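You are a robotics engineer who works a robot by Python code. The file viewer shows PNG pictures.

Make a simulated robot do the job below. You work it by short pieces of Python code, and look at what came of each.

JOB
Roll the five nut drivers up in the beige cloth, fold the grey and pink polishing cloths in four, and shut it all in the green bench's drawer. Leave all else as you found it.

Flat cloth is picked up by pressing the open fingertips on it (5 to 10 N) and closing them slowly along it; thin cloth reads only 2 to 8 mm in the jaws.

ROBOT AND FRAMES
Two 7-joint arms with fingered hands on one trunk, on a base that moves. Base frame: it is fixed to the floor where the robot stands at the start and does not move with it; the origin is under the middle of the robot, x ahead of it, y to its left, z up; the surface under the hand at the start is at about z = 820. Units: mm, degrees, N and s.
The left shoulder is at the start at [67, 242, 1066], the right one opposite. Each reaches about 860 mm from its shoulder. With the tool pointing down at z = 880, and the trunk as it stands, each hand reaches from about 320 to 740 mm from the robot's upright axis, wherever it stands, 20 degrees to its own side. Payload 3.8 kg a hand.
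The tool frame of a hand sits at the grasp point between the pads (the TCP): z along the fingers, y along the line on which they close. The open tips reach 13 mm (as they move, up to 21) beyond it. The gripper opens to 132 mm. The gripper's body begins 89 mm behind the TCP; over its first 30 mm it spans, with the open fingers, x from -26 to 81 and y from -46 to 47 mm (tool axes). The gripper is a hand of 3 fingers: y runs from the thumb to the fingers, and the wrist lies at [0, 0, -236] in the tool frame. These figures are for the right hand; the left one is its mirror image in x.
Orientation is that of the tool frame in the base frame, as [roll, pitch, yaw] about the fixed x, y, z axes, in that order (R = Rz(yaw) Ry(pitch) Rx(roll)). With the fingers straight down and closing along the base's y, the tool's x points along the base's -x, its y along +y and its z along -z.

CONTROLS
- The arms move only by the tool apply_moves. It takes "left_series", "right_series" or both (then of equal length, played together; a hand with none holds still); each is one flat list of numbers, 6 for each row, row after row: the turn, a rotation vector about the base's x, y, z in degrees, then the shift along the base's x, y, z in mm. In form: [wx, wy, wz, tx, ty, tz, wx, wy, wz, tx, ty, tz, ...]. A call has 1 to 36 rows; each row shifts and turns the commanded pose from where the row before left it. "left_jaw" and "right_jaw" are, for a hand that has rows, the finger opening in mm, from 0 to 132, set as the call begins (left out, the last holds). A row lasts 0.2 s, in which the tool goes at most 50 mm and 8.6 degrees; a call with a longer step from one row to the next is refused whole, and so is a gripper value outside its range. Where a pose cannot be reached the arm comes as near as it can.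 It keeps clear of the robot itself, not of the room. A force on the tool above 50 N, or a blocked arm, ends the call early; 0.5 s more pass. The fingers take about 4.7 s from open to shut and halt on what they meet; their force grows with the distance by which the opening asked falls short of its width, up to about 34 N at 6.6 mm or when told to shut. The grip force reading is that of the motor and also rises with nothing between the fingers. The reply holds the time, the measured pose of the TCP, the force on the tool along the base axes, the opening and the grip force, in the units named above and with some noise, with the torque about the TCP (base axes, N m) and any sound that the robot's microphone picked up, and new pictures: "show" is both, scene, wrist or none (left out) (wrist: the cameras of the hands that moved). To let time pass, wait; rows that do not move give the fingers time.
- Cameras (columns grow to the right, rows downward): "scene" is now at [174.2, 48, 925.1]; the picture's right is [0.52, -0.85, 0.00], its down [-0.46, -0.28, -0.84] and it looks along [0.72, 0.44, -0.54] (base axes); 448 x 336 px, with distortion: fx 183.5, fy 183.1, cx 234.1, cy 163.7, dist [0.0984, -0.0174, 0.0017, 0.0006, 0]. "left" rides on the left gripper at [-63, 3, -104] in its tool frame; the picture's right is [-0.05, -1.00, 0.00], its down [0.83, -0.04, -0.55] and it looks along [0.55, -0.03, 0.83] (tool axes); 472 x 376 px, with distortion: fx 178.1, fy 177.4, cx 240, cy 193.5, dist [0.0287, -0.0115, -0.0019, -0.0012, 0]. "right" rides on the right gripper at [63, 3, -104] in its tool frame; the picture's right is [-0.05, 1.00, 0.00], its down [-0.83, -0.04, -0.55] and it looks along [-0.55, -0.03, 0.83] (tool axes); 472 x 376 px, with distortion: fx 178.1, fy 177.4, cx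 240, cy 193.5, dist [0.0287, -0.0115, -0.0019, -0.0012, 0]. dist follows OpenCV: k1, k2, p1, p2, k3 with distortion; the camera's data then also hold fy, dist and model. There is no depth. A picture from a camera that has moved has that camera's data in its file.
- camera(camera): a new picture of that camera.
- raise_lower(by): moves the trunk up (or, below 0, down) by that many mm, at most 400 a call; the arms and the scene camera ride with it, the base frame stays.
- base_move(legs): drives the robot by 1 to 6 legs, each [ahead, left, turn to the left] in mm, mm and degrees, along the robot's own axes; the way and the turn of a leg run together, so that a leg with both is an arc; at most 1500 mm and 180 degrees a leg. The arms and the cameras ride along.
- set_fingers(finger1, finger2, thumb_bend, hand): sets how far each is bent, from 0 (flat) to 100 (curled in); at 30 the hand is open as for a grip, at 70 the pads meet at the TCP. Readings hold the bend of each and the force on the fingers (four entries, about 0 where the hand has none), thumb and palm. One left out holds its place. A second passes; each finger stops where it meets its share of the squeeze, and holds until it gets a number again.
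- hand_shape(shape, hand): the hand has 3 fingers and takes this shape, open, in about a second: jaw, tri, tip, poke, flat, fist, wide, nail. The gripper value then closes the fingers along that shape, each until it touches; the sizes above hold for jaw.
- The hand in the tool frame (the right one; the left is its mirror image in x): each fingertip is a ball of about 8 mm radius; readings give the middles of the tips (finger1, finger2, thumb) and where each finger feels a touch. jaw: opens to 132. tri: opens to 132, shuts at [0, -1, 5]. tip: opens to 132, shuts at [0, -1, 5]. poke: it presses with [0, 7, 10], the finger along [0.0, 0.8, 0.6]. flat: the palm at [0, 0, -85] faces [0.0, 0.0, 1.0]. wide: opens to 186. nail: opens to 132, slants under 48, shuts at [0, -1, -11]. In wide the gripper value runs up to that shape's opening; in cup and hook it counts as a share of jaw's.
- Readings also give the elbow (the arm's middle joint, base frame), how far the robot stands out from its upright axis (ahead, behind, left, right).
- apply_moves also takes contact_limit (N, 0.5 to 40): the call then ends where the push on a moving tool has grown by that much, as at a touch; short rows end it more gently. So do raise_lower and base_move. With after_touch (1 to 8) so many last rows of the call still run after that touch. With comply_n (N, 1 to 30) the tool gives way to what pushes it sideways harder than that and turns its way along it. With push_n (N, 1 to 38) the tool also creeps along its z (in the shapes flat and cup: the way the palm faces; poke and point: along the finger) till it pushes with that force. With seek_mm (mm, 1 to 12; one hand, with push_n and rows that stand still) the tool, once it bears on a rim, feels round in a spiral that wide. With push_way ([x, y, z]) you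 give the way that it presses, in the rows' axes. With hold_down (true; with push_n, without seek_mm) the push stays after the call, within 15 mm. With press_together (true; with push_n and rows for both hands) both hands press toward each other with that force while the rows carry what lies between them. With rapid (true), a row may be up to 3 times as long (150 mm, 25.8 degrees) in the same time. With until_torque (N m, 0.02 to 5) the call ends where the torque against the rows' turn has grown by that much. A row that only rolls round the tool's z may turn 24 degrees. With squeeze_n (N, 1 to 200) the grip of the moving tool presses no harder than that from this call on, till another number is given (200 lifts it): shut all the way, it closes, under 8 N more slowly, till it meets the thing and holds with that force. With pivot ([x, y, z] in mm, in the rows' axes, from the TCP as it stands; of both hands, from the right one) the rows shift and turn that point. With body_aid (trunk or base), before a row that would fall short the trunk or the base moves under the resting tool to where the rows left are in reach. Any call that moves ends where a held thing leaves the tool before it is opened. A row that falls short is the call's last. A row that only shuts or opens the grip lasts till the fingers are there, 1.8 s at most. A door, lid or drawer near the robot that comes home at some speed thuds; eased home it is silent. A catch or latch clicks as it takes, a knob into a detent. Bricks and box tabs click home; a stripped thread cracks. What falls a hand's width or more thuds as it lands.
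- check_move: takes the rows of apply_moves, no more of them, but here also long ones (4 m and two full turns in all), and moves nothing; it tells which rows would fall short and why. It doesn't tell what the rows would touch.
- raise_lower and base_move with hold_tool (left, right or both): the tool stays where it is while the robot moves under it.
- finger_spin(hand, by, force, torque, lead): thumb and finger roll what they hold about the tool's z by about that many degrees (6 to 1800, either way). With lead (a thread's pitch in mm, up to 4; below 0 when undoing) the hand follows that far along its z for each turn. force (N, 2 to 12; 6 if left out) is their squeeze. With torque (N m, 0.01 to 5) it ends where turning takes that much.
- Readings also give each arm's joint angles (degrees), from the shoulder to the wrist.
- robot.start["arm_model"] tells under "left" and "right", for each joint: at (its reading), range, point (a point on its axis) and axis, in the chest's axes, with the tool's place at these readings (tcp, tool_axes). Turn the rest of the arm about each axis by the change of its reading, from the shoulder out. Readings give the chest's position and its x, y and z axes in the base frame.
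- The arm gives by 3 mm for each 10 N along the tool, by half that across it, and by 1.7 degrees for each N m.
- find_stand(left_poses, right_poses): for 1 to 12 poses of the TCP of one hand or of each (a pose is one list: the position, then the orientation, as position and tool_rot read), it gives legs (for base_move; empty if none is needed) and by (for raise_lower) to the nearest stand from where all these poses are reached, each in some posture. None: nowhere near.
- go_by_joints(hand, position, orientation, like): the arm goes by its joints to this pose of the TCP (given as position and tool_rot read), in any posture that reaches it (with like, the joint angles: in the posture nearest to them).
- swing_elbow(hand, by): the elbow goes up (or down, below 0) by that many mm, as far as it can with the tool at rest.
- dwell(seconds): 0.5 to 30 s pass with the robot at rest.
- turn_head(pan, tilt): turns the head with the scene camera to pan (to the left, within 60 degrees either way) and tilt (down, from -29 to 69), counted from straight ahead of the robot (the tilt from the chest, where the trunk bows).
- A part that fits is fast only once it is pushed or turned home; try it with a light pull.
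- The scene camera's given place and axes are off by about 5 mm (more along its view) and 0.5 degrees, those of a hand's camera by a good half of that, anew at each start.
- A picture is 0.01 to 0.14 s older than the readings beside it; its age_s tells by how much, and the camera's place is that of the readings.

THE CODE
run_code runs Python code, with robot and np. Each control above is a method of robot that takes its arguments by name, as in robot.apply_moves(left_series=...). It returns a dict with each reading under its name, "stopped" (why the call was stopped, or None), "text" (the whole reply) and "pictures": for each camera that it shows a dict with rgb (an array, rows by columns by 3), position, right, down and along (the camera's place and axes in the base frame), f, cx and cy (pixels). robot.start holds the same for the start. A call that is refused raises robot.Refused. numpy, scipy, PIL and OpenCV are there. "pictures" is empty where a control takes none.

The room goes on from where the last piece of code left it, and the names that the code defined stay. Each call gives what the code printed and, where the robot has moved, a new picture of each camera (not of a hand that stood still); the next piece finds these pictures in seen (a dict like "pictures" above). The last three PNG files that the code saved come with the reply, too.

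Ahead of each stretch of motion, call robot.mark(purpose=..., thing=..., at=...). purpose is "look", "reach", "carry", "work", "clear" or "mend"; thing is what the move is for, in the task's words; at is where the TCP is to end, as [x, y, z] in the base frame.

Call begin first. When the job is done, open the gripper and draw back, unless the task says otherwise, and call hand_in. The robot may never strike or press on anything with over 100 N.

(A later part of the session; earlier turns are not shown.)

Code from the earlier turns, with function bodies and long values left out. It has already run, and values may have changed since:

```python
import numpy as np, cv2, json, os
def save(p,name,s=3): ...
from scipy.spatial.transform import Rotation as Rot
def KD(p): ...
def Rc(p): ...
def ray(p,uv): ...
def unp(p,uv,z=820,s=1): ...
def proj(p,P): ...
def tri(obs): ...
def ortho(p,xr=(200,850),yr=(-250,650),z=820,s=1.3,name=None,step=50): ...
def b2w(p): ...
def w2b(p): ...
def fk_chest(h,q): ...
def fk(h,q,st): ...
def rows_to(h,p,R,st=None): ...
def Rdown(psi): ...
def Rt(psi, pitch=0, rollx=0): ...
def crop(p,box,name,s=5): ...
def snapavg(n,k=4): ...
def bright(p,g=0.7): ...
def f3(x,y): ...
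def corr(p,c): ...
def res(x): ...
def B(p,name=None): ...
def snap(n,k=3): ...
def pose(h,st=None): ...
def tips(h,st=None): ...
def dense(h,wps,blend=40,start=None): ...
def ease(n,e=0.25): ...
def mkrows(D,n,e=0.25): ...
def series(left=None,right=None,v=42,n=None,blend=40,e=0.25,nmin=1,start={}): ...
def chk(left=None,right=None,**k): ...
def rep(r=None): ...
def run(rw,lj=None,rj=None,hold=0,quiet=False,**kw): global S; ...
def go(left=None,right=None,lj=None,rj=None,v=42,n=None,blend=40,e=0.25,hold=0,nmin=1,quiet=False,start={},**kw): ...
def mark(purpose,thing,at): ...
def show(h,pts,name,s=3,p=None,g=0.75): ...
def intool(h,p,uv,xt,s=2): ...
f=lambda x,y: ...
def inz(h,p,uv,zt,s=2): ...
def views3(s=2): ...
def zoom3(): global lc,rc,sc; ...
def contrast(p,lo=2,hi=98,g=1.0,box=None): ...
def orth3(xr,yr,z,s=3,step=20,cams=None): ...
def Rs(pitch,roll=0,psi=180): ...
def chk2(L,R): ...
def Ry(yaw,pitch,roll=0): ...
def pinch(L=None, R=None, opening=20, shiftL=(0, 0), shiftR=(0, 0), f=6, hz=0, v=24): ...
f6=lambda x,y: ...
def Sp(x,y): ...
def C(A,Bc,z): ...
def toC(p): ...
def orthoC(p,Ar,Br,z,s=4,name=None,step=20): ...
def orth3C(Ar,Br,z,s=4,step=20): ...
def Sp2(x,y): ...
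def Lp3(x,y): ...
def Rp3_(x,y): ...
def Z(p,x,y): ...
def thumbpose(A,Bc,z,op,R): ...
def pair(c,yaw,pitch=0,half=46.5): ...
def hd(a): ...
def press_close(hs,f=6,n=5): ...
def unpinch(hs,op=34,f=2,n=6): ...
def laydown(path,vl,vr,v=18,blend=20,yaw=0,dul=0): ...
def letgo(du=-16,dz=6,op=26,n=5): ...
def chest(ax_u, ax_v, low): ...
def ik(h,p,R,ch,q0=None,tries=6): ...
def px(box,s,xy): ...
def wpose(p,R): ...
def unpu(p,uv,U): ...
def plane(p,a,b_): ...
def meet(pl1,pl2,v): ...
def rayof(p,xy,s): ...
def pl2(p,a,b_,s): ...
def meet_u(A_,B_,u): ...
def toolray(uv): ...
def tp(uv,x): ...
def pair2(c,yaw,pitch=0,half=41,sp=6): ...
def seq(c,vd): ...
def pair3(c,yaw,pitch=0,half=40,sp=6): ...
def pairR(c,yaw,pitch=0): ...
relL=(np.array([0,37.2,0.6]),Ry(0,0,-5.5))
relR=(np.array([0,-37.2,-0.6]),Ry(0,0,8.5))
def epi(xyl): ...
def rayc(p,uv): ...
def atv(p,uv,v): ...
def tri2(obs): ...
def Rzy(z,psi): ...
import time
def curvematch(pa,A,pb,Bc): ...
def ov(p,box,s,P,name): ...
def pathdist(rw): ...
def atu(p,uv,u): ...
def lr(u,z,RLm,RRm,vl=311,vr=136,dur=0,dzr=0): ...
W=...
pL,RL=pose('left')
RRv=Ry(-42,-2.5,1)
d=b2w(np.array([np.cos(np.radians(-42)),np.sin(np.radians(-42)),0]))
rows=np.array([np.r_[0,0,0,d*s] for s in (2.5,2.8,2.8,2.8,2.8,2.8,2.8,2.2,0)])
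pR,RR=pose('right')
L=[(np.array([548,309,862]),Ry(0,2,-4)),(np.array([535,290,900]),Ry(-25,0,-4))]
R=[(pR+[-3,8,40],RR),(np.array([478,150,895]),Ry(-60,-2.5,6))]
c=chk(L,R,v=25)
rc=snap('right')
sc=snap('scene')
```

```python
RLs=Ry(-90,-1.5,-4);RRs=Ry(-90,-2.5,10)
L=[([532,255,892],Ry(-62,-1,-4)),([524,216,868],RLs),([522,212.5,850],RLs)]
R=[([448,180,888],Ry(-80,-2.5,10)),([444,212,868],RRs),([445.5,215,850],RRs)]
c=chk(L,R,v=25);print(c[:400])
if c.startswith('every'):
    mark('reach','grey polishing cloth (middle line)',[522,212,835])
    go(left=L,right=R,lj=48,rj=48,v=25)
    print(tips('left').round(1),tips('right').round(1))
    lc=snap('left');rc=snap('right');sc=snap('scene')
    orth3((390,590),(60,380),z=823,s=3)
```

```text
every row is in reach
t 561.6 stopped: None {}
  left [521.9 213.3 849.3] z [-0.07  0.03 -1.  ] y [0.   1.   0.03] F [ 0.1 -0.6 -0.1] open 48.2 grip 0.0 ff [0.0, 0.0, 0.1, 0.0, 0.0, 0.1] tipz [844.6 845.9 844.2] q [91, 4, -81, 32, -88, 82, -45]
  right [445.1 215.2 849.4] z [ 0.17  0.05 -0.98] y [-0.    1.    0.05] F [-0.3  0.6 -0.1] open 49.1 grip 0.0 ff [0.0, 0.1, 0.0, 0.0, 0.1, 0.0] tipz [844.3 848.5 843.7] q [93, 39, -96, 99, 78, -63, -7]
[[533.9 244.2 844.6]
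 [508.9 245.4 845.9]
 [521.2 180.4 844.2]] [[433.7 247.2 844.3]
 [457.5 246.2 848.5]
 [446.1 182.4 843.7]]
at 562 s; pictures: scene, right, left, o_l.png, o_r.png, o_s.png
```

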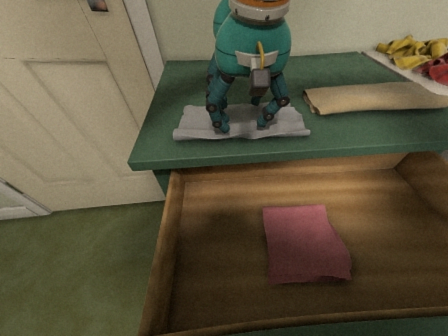

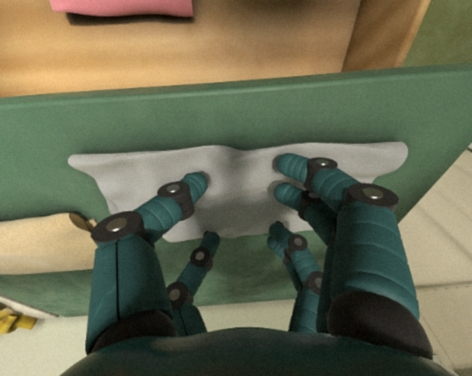

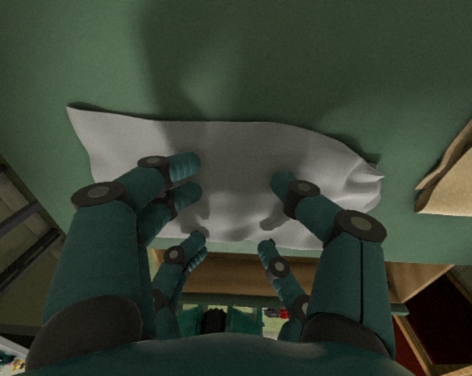

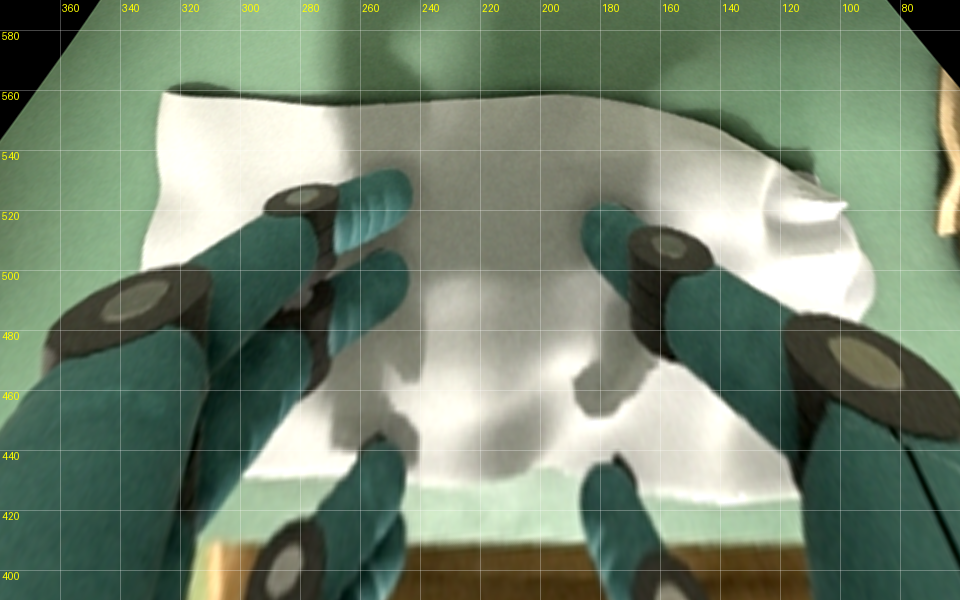

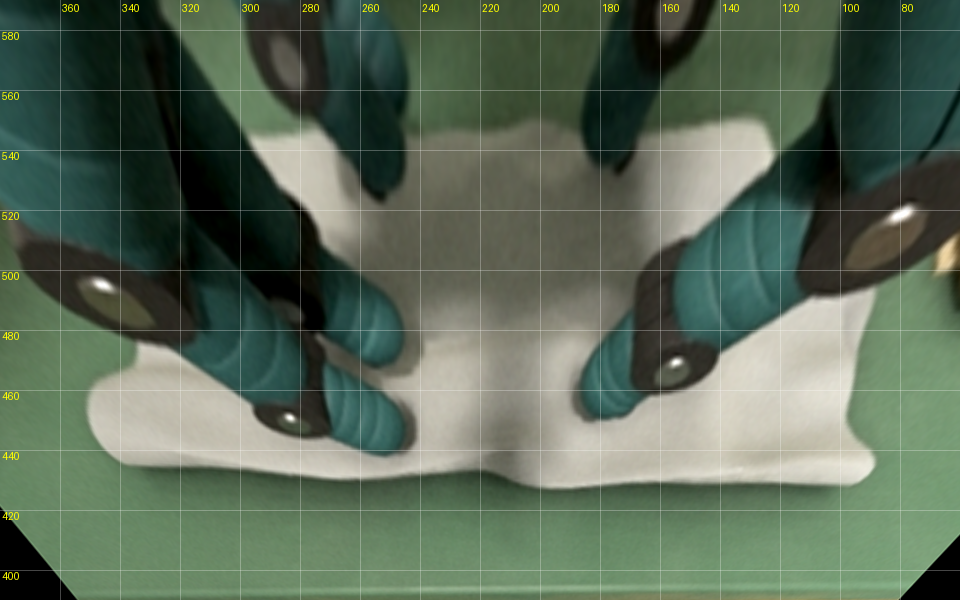

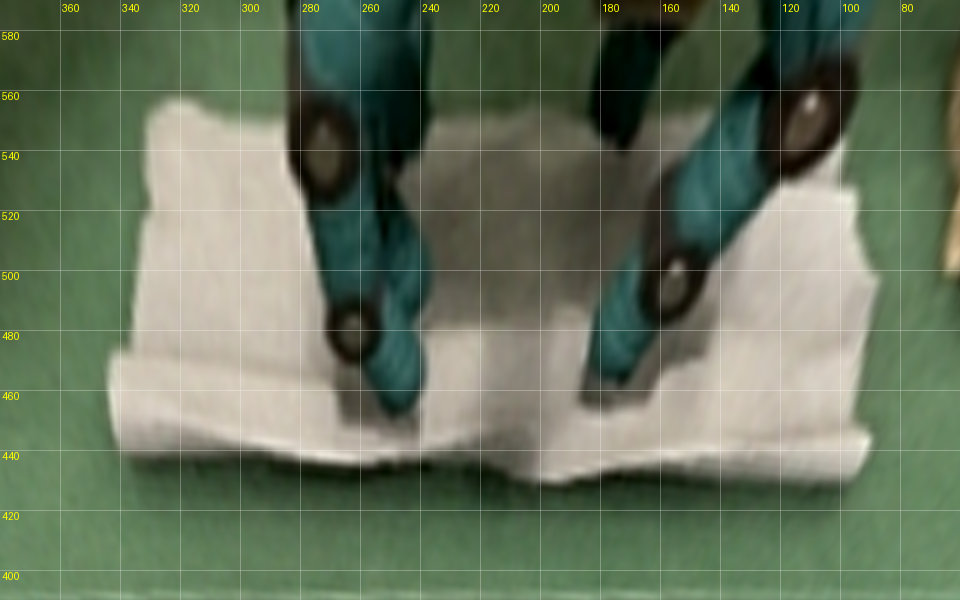

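```python
go(left=[([521.8,212.5,840],RLs)],right=[([447,215,840],RRs)],n=2,quiet=True)
run({'left':np.zeros((5,6)),'right':np.zeros((5,6))},push_n=6.5)
mark('work','grey polishing cloth (fold in four)',[484,214,950])
run({'left':np.zeros((11,6)),'right':np.zeros((11,6))},lj=0,rj=0,push_n=6.5,squeeze_n=12)
for h in ('left','right'):
    T=tips(h); print(h,T.round(1), np.linalg.norm((T[0]+T[1])/2-T[2]))
lc=snap('left');rc=snap('right');sc=snap('scene')
crop(contrast(lc,box=(60,60,400,270)),(60,60,400,270),'c_l.png',s=3)
crop(contrast(rc,box=(60,60,420,270)),(60,60,420,270),'c_r.png',s=3)
```

```text
t 564.1 stopped: None {}
  left [521.7 211.6 832.6] z [-0.06  0.02 -1.  ] y [0.   1.   0.02] F [ 0.8 -1.2  9.9] open 48.8 grip 0.0 ff [0.0, 0.1, 0.1, 0.0, 0.2, 0.0] tipz [827.7 828.9 827.7] q [90, 1, -81, 27, -88, 81, -47]
  right [448.6 214.8 832. ] z [ 0.17  0.04 -0.98] y [0.   1.   0.04] F [-1.9  0.   9.6] open 48.5 grip 0.0 ff [0.0, 0.1, 0.0, 0.1, 4.1, 0.0] tipz [826.6 831.  826.6] q [91, 37, -96, 96, 77, -62, -7]
t 570.1 stopped: None {}
  left [521.9 212.  833. ] z [-0.06  0.03 -1.  ] y [0.   1.   0.03] F [-1.3  0.4  6.9] open 2.6 grip 11.9 ff [0.0, 0.0, 0.0, 0.1, 0.0, 0.0] tipz [828.3 828.  829.1] q [90, 1, -81, 27, -89, 81, -47]
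  right [450.2 215.8 831.8] z [ 0.18  0.05 -0.98] y [0.   1.   0.05] F [1.2 1.  6.5] open 2.9 grip 12.0 ff [0.0, 0.0, 0.0, 0.1, 1.3, 0.1] tipz [825.9 827.6 827. ] q [91, 37, -96, 96, 76, -62, -6]
left [[533.3 220.2 828.3]
 [509.7 218.3 828. ]
 [521.9 200.7 829.1]] 18.560037715478934
right [[439.3 226.6 825.9]
 [463.6 220.9 827.6]
 [450.5 205.8 827. ]] 17.955361316331096
at 570 s; pictures: scene, right, left, c_l.png, c_r.png
```

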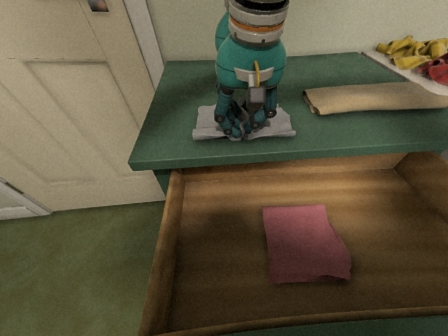

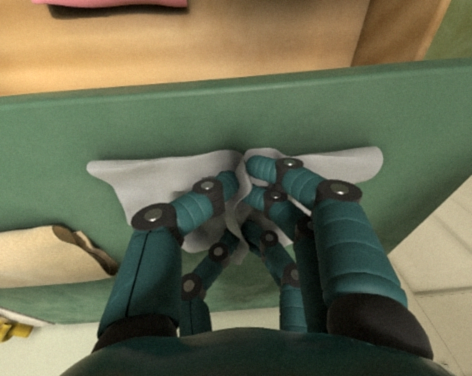

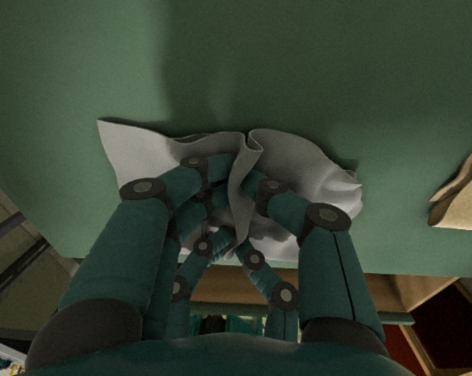

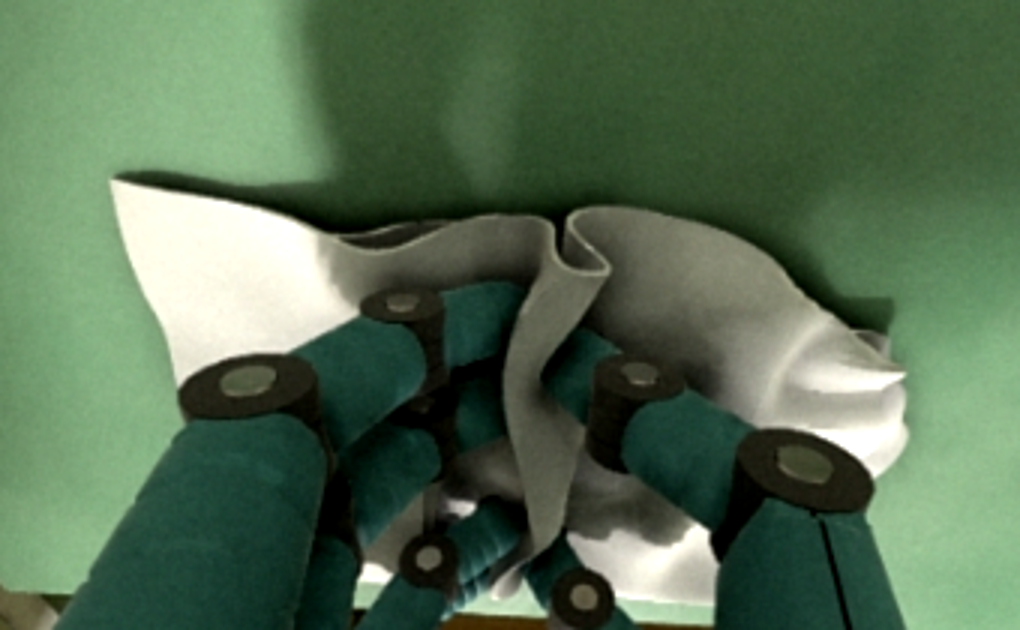

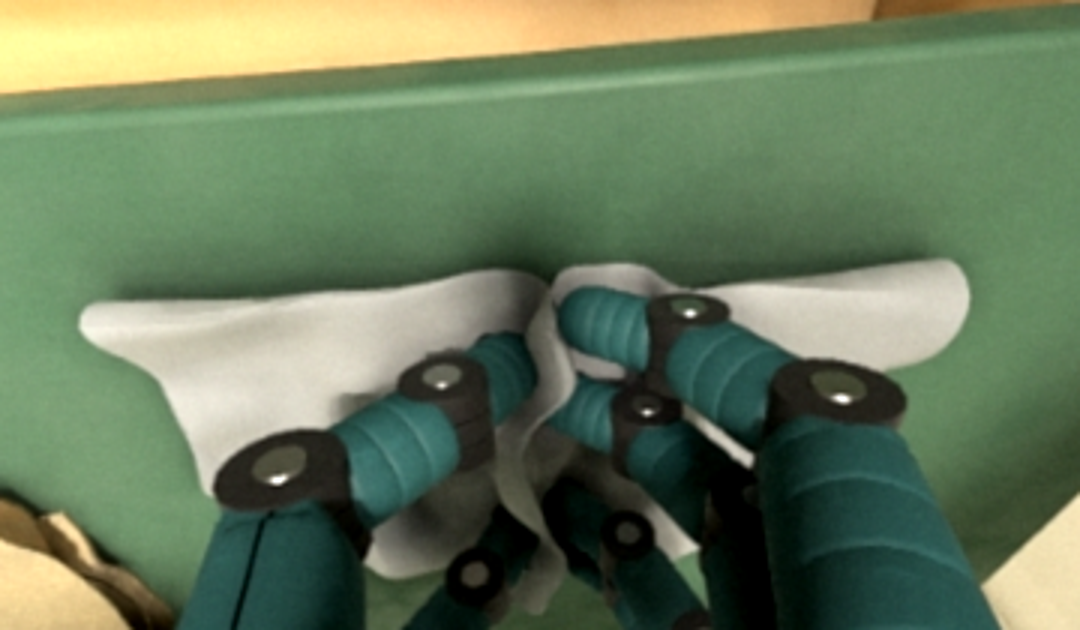

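```python
print(relL[0].round(1),relR[0].round(1))
pL,RL=pose('left');pR,RR=pose('right');c0=(pL+pR)/2
M0=Rot.from_euler('z',-90,degrees=True).as_matrix()
dl=M0.T@(pL-c0); print(dl, M0.T@RL[:,2],M0.T@RR[:,2],relL[1][:,2],relR[1][:,2])
relL=(np.array([dl[0]*0.7,36.6,dl[2]]),relL[1]); relR=(-relL[0],relR[1])
W=[pairR(c0+[0,0,30],-90),pairR(c0+[-8,4,100],-85),pairR([455,235,955],-45,5),pairR([420,258,955],0,12)]
W[0]=((pL+[0,0,30],RL),(pR+[0,0,30],RR))
L=[w[0] for w in W];R=[w[1] for w in W]
c=chk(L,R,v=20);print(c[:400]); print(pathdist(series(L,R,v=20)))
```

```text
[ 0.  37.2  0.6] [  0.  -37.2  -0.6]
[ 1.9  35.88  0.6 ] [-0.03 -0.06 -1.  ] [-0.05  0.18 -0.98] [ 0.  -0.1 -1. ] [ 0.    0.15 -0.99]
every row is in reach
[72. 72. 72. 72. 72. 73. 73. 72. 71. 70. 69. 69. 69. 69. 70. 71. 72. 72. 71. 70. 69. 68. 68. 68. 68. 69. 69. 70. 71. 72. 73. 73.]
at 570 s; pictures: scene
```

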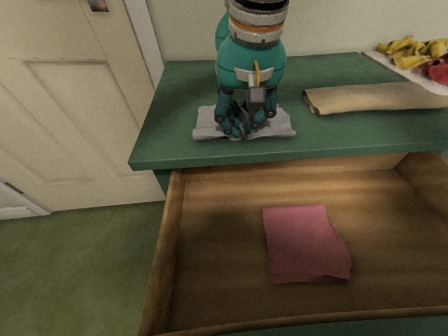

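```python
W=[((pL+[0,0,30],RL),(pR+[0,0,30],RR)),pairR(c0+[-5,3,100],-87)]
for k in range(1,7):
    f=k/6; W.append(pairR([479-69*f,217+45*f,min(958,933+50*f)],-87+87*f,12*f))
L=[w[0] for w in W];R=[w[1] for w in W]
c=chk(L,R,v=22,blend=20);print(c[:400]); print(pathdist(series(L,R,v=22,blend=20)))
if c.startswith('every'):
    mark('carry','grey polishing cloth',[259,262,721])
    go(left=L,right=R,v=22,blend=20)
    time.sleep(1.5)
    for h in ('left','right'):
        T=tips(h); print(h, np.linalg.norm((T[0]+T[1])/2-T[2]))
    lc=snap('left');rc=snap('right');sc=snap('scene')
    crop(contrast(lc,box=(150,20,330,230)),(150,20,330,230),'c_l.png',s=4)
    crop(contrast(rc,box=(150,20,330,230)),(150,20,330,230),'c_r.png',s=4)
    crop(contrast(sc,box=(140,30,320,180)),(140,30,320,180),'c_s.png',s=5)
```

```text
every row is in reach
[72. 72. 72. 72. 73. 73. 73. 73. 73. 73. 73. 73. 73. 73. 73. 73. 73. 73. 73. 73. 73. 73. 73. 73. 73. 73. 73. 73. 73. 73.]
t 576.4 stopped: None {}
  left [410.3 298.3 955. ] z [ 0.21 -0.1  -0.97] y [-0.98 -0.   -0.21] F [-0.2 -3.6  0.5] open 2.6 grip 11.9 ff [0.0, 0.1, 0.0, 0.0, 0.0, 0.1] tipz [948.5 950.  954.5] q [91, 46, -77, 113, -101, 78, 87]
  right [407.6 225.1 953.3] z [ 0.21  0.14 -0.97] y [-0.98 -0.   -0.21] F [-0.3  3.6 -0.3] open 1.0 grip 12.4 ff [0.0, 0.0, 0.0, 0.0, 0.0, 0.0] tipz [945.9 947.5 951.2] q [101, 48, -90, 115, 83, -65, -91]
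left 16.852522066444553
right 16.512041060995465
at 577 s; pictures: scene, right, left, c_l.png, c_r.png, c_s.png
```

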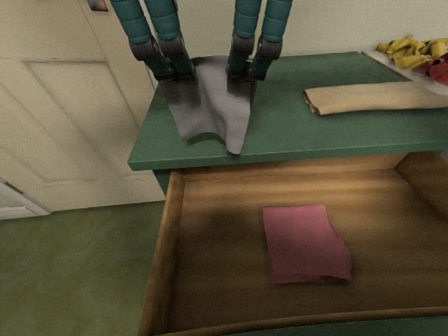

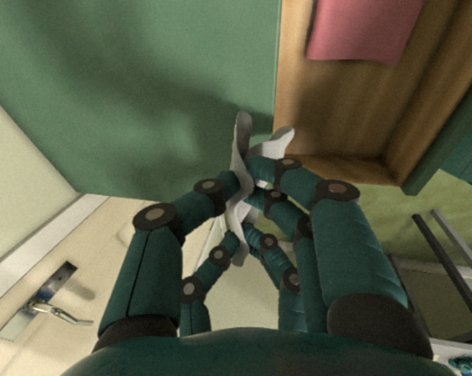

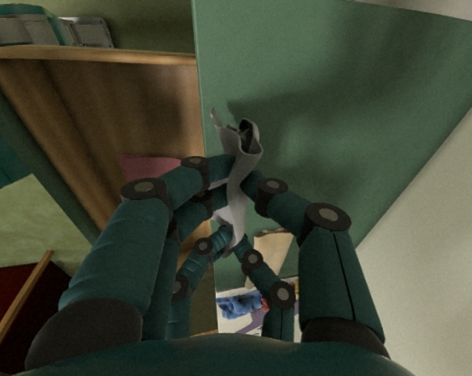

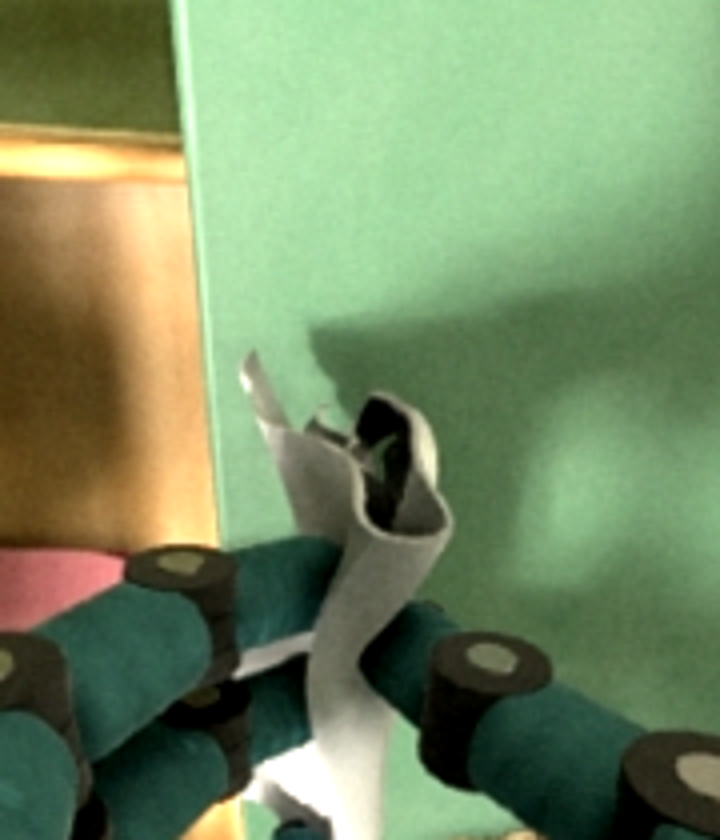

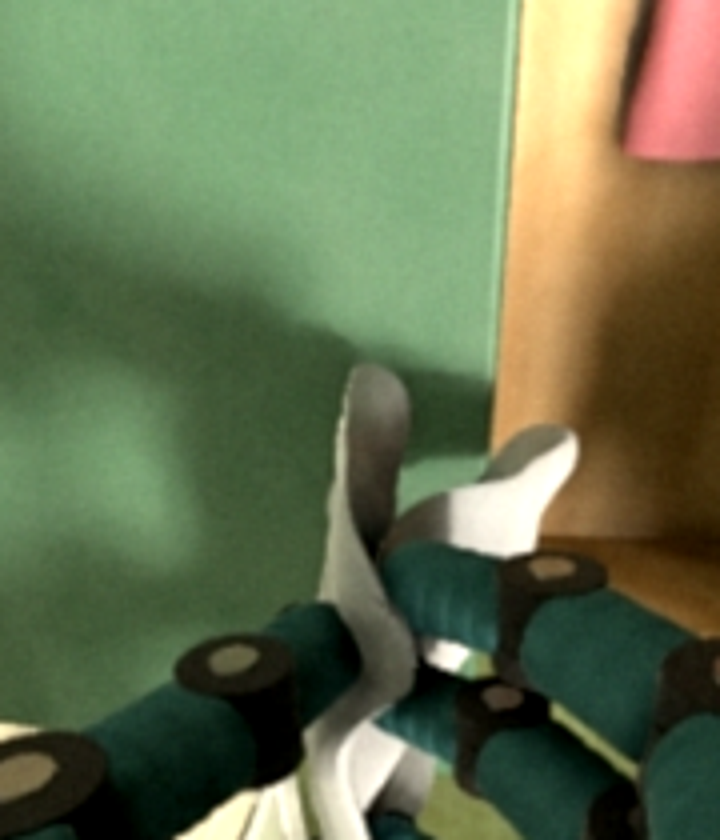

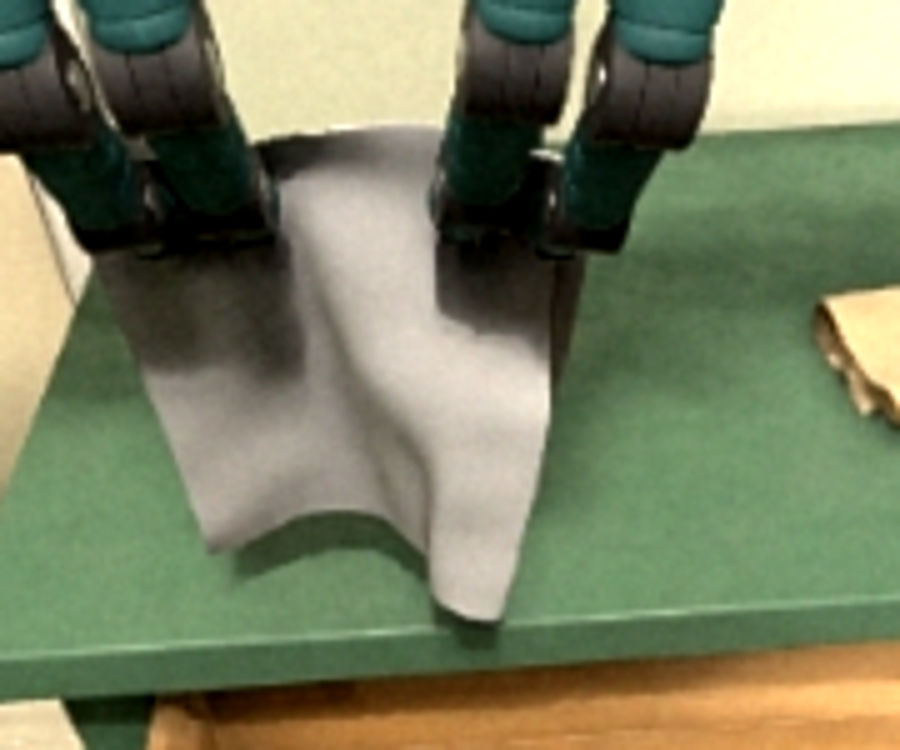

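```python
bs=(140,30);bl=(150,20);br=(150,20)
print('near open outer',tri2([(sc,px(bs,5,(210,550))),(lc,px(bl,4,(250,352)))]))
print('near fold corner',tri2([(sc,px(bs,5,(495,620))),(rc,px(br,4,(565,428)))]))
for z in (840,850,860): print(z,'far fold',unp(rc,px(br,4,(372,366)),z).round(0),'far open',unp(lc,px(bl,4,(382,396)),z).round(0),'inner',unp(lc,px(bl,4,(322,408)),z).round(0))
lc=snap('left',6);crop(contrast(lc,box=(200,95,275,165)),(200,95,275,165),'c_l.png',s=12)
```

```text
near open outer (array([405.3, 319.4, 847.9]), [2.7, 2.7])
near fold corner (array([375.4, 229.5, 839.7]), [1.0, 1.0])
840 far fold [[430. 213. 840.]] far open [[442. 309. 840.]] inner [[424. 305. 840.]]
850 far fold [[427. 210. 850.]] far open [[439. 312. 850.]] inner [[423. 309. 850.]]
860 far fold [[425. 207. 860.]] far open [[437. 315. 860.]] inner [[421. 312. 860.]]
at 577 s; pictures: c_l.png
```

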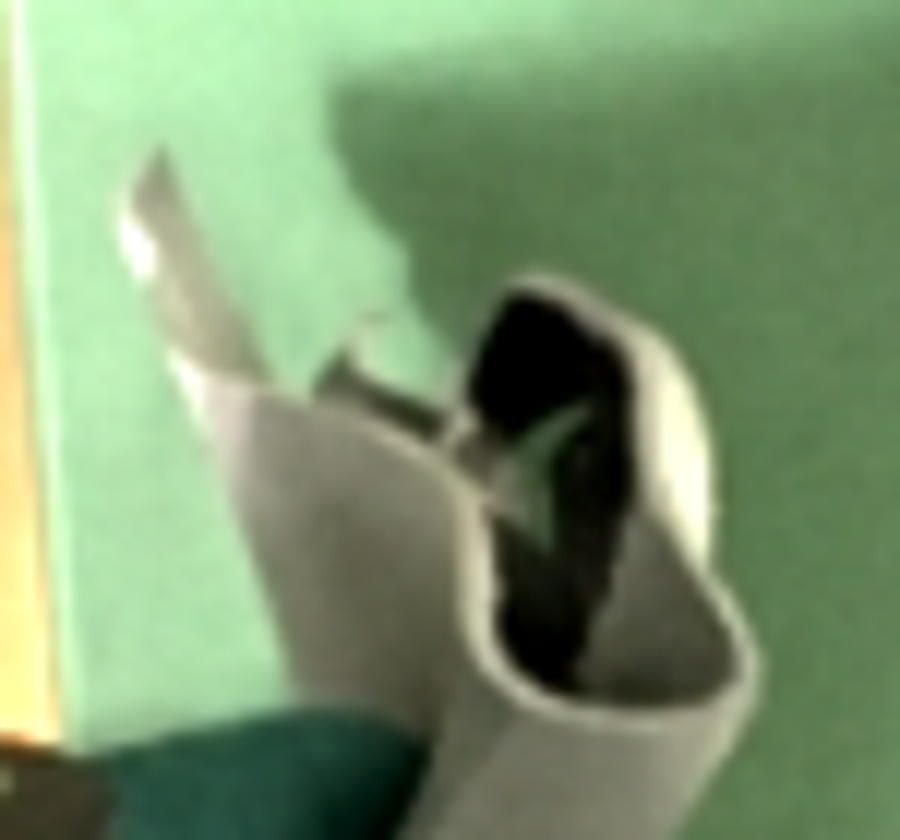

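```python
relL=(np.array([relL[0][0],35.9,relL[0][2]]),relL[1]); relR=(-relL[0],relR[1])
def PW(path,v=263): 
    W=[pairR([u,v,z],0,p) for u,z,p in path]; return [w[0] for w in W],[w[1] for w in W]
L,R=PW([(345,950,2),(262,868,-17),(224,816,-27)])
c=chk(L,R,v=22,blend=30);print(c[:400])
print(chk(*PW([(345,950,2),(262,868,-17),(224,816,-27),(254,796,-25),(287,759,-17),(317,720,-9)]),v=30,blend=15)[:300])
if c.startswith('every'):
    go(left=L,right=R,v=22,blend=30)
    lc=snap('left');rc=snap('right');sc=snap('scene')
    save(contrast(lc,g=.8),'v_l.png',2); save(contrast(rc,g=.8),'v_r.png',2); save(contrast(sc,g=.8),'v_s.png',2)
```

```text
every row is in reach
every row is in reach
t 580.2 stopped: None {}
  left [226.1 298.8 814.7] z [-0.45 -0.1  -0.89] y [-0.89 -0.    0.45] F [-0.4 -2.1  0.4] open 2.7 grip 12.1 ff [0.0, 0.0, 0.1, 0.0, 0.0, 0.1] tipz [812.4 813.7 807.4] q [72, 38, -83, 110, -84, 75, 83]
  right [223.6 226.6 815.4] z [-0.45  0.15 -0.88] y [-0.89 -0.    0.45] F [-0.5  2.4 -0.4] open 0.7 grip 5.7 ff [0.0, 0.0, 0.1, 0.0, 0.0, 0.0] tipz [816.1 813.8 807.9] q [81, 40, -94, 111, 102, -62, -99]
at 581 s; pictures: scene, right, left, v_l.png, v_r.png, v_s.png
```

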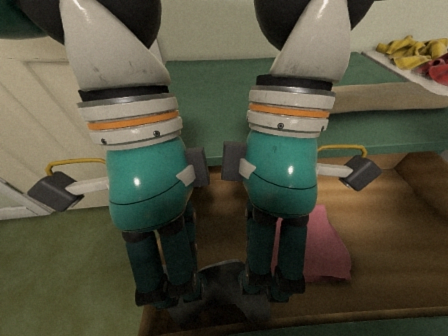

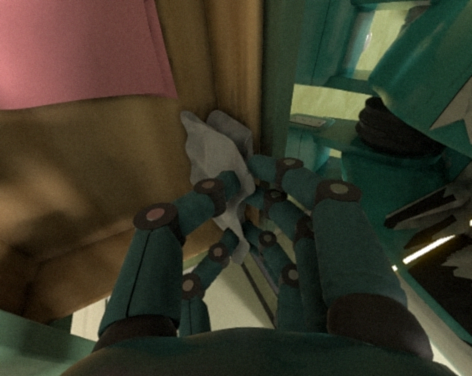

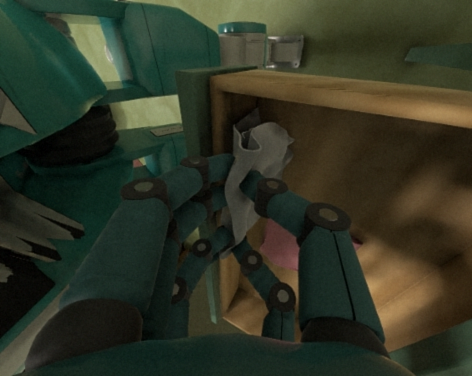

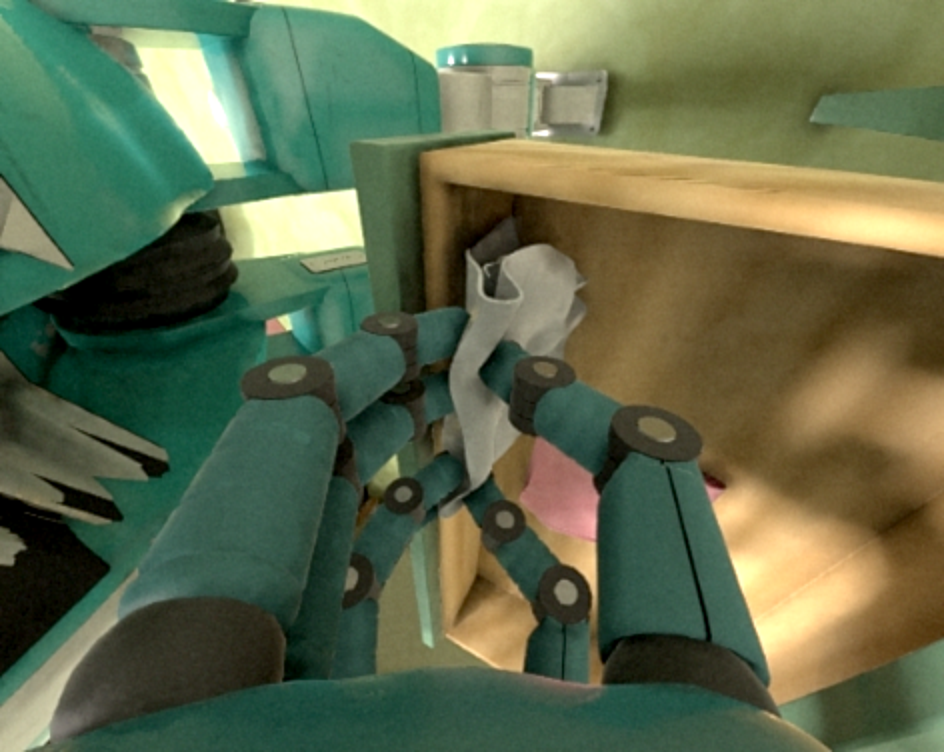

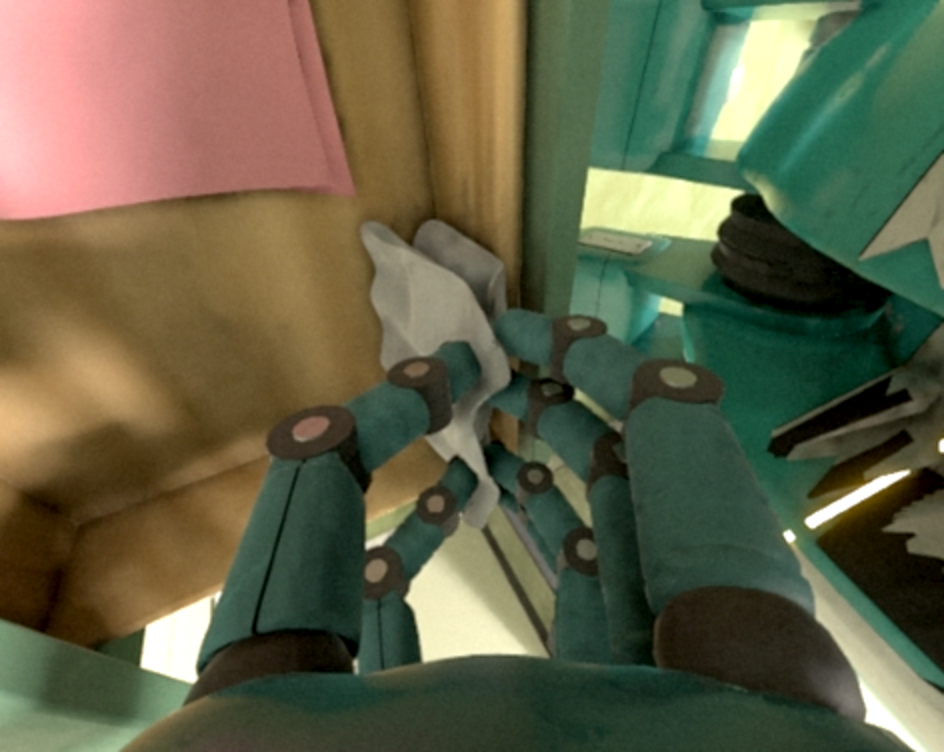

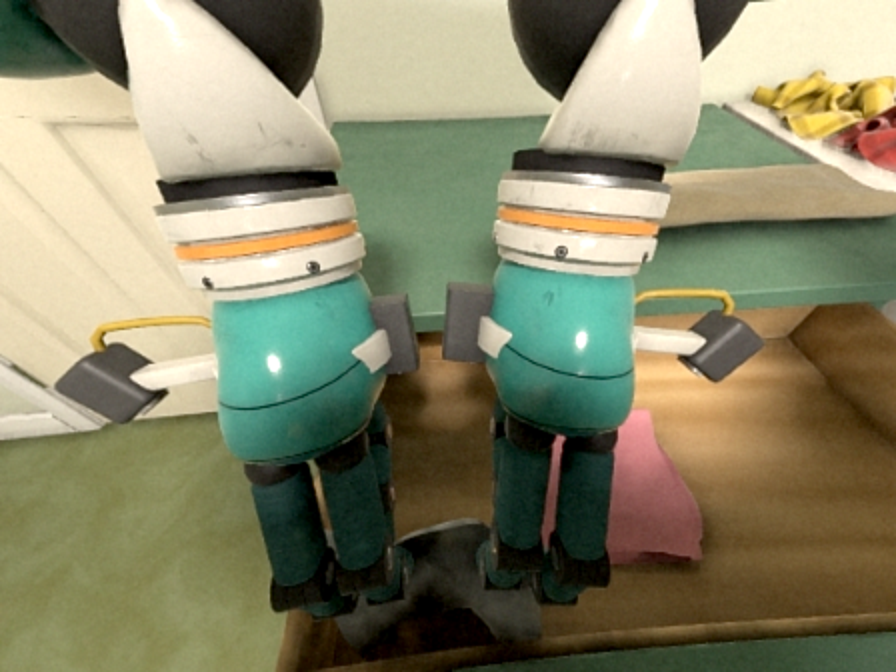

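```python
L,R=PW([(255,798,-25),(288,760,-17),(317,721,-9)])
c=chk(L,R,v=16,blend=15);print(c[:400])
if c.startswith('every'):
    go(left=L,right=R,v=16,blend=15)
    lc=snap('left');rc=snap('right');sc=snap('scene')
    save(contrast(lc,g=.8),'v_l.png',2); save(contrast(rc,g=.8),'v_r.png',2); crop(contrast(sc,box=(150,190,360,330),g=.8),(150,190,360,330),'c_s.png',s=5)
```

```text
every row is in reach
t 584.5 stopped: None {}
  left [317.9 298.9 723.2] z [-0.15 -0.1  -0.98] y [-0.99  0.    0.16] F [ 0.  -2.4 -0.1] open 2.7 grip 12.4 ff [0.1, 0.1, 0.1, 0.0, 0.1, 0.0] tipz [717.9 720.2 718.8] q [69, 34, -89, 97, -104, 66, 79]
  right [315.7 227.7 720.9] z [-0.16  0.14 -0.98] y [-0.99  0.01  0.16] F [-0.3  2.7  0.2] open 0.3 grip 5.1 ff [0.0, 0.1, 0.0, 0.0, 0.1, 0.0] tipz [717.9 717.1 715.5] q [78, 33, -101, 98, 83, -53, -98]
at 585 s; pictures: scene, right, left, v_l.png, v_r.png, c_s.png
```

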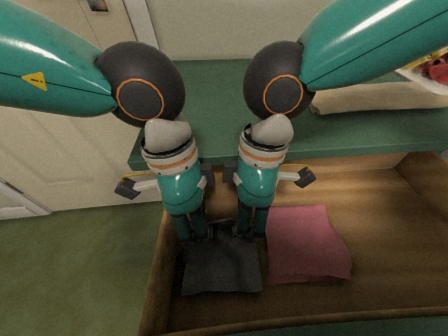

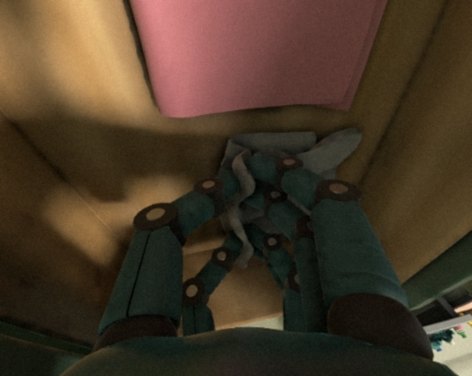

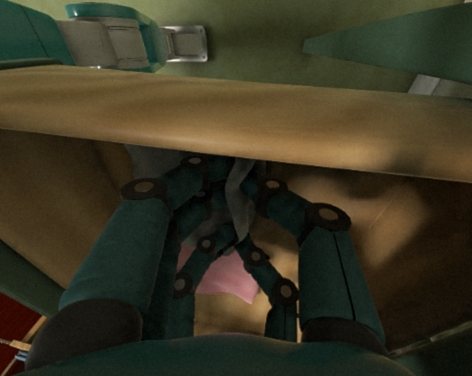

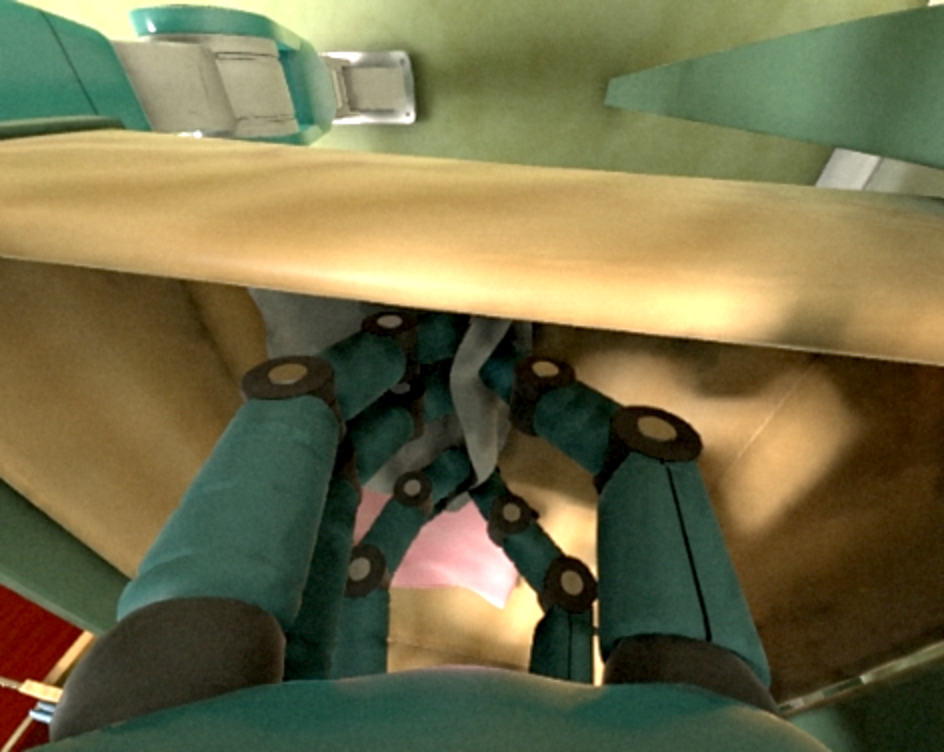

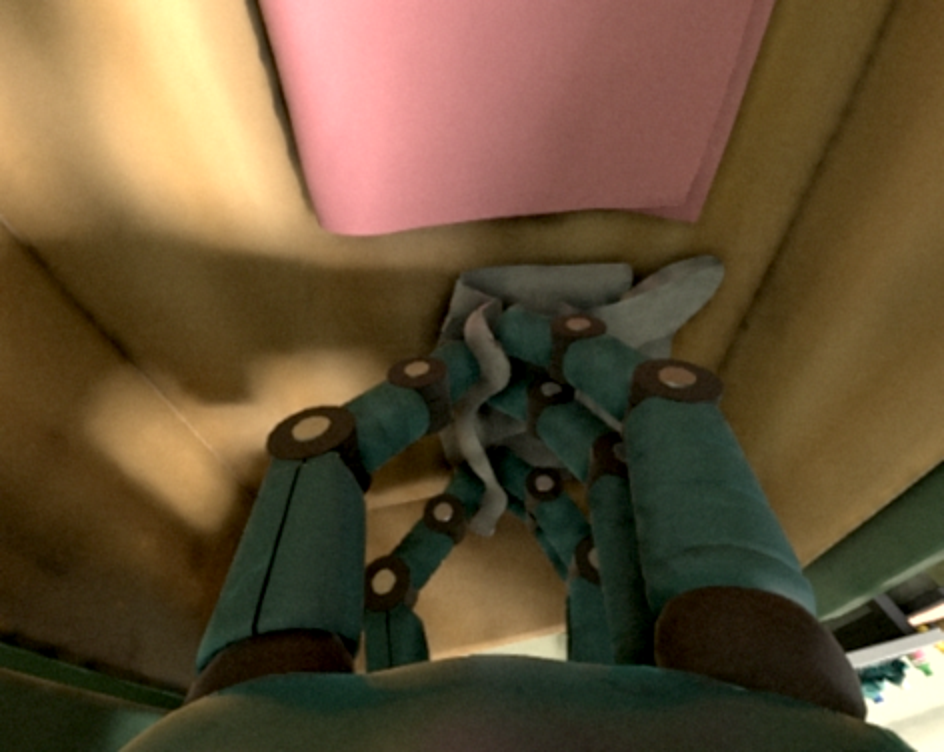

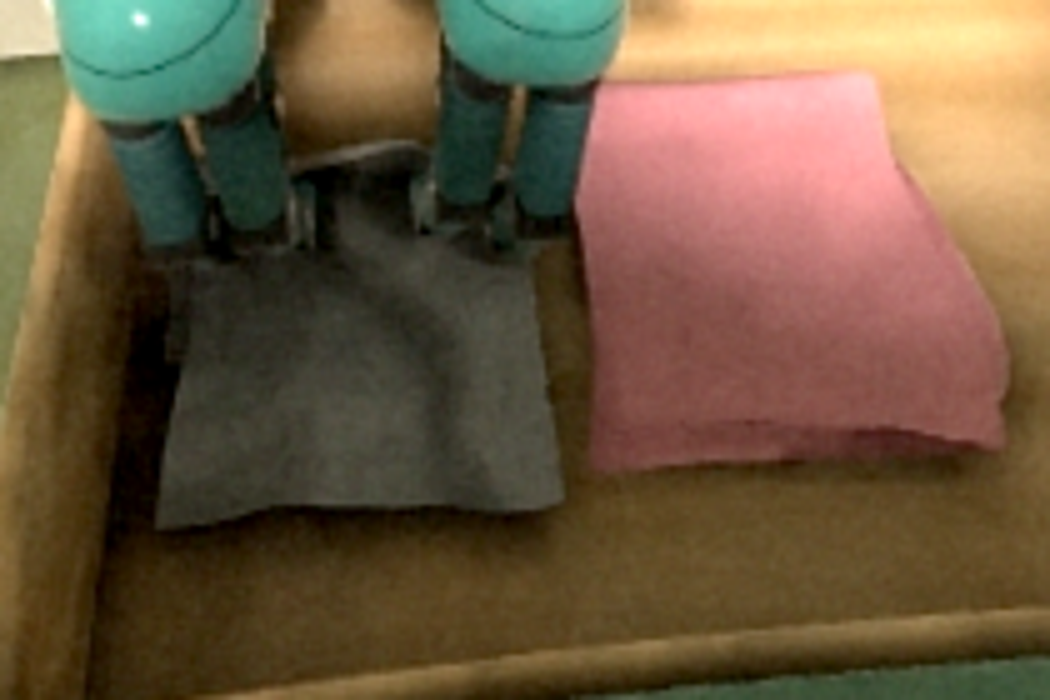

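```python
rc=snap('right',6);sc=snap('scene',6)
crop(contrast(rc,box=(205,115,375,235),g=.7),(205,115,375,235),'c_r.png',s=6)
crop(contrast(sc,box=(170,205,280,305),g=.7),(170,205,280,305),'c_s.png',s=9)
bs=(150,190)
print('top fold corner',tri2([(sc,px(bs,5,(562,503))),(rc,np.array([721,264])/2)]))
for z in (696,700,705): print(z,'bottom corner',unp(rc,np.array([632,266])/2,z).round(0),'bulge',unp(rc,np.array([460,272])/2,z).round(0),'scene open top',unp(sc,px(bs,5,(158,527)),z+10).round(0),'open low',unp(sc,px(bs,5,(168,360)),z).round(0))
```

```text
top fold corner (array([224.1, 209.7, 703.8]), [0.5, 0.5])
696 bottom corner [[254. 209. 696.]] bulge [[318. 203. 696.]] scene open top [[230. 327. 706.]] open low [[275. 331. 696.]]
700 bottom corner [[256. 207. 700.]] bulge [[319. 201. 700.]] scene open top [[229. 326. 710.]] open low [[274. 331. 700.]]
705 bottom corner [[259. 205. 705.]] bulge [[319. 199. 705.]] scene open top [[229. 325. 715.]] open low [[273. 329. 705.]]
at 585 s; pictures: c_r.png, c_s.png
```

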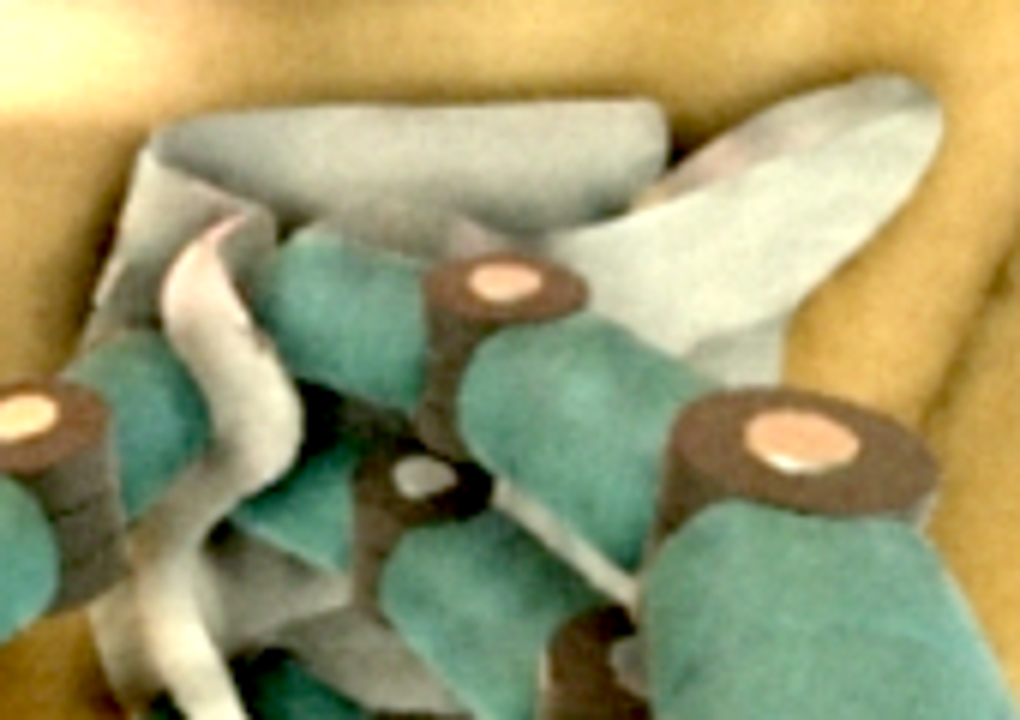

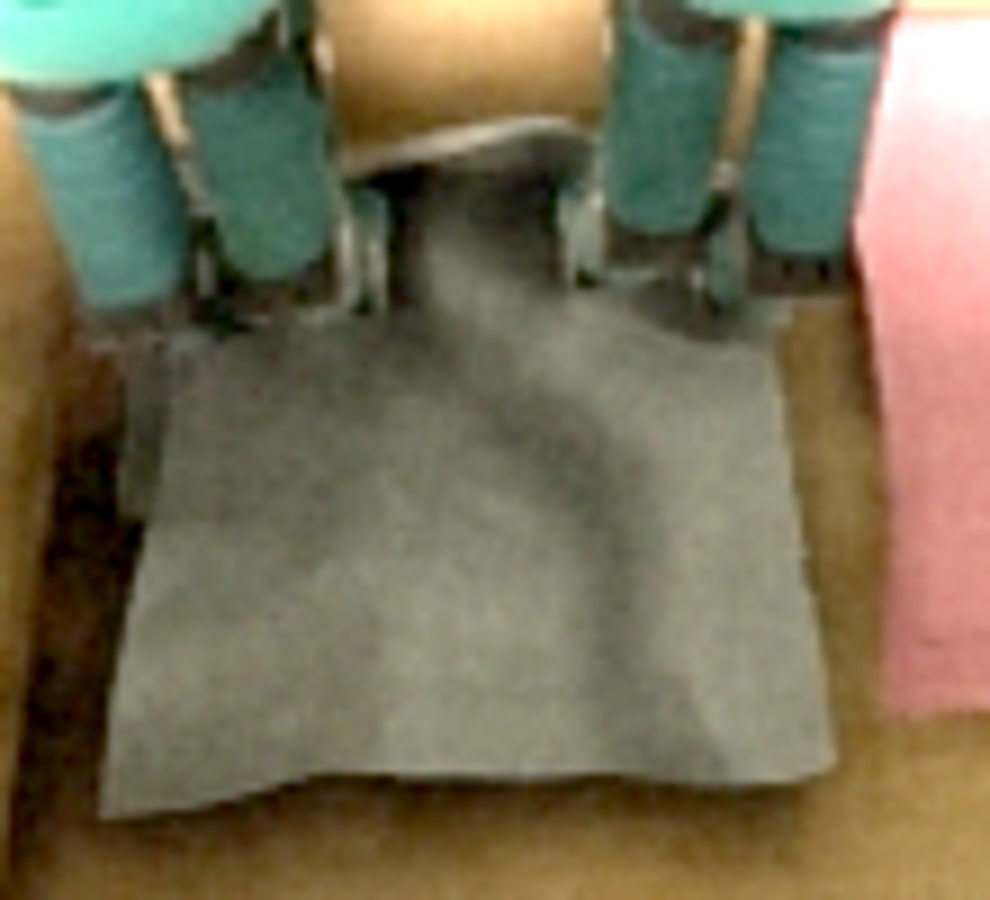

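```python
W=[pairR([331,263,720],-1,1),pairR([344,263,719],-2,10)]
L=[w[0] for w in W];R=[w[1] for w in W]
c=chk(L,R,v=10,blend=10);print(c[:400])
if c.startswith('every'):
    go(left=L,right=R,v=10,blend=10,contact_limit=8)
    rc=snap('right',5);sc=snap('scene',5)
    crop(contrast(rc,box=(205,105,395,235),g=.7),(205,105,395,235),'c_r.png',s=6)
    crop(contrast(sc,box=(170,195,280,305),g=.7),(170,195,280,305),'c_s.png',s=9)
    ortho(contrast(rc,g=.7),(200,400),(170,350),z=702,s=4,name='o_r.png',step=20)
```

```text
every row is in reach
t 586.9 stopped: None {}
  left [347.3 298.4 719.3] z [ 0.16 -0.1  -0.98] y [-0.99  0.03 -0.17] F [-0.3 -3.6  0.5] open 2.7 grip 12.0 ff [0.0, 0.1, 0.1, 0.0, 0.0, 0.0] tipz [712.6 714.4 718.4] q [70, 34, -93, 105, -129, 64, 94]
  right [341.5 226.9 718.9] z [ 0.18  0.15 -0.97] y [-0.98  0.03 -0.18] F [-0.4  4.1  0.3] open 0.7 grip 12.3 ff [0.0, 0.0, 0.1, 0.1, 0.1, 0.0] tipz [711.9 713.4 716.4] q [78, 34, -104, 107, 50, -55, -73]
at 587 s; pictures: scene, right, left, c_r.png, c_s.png, o_r.png
```

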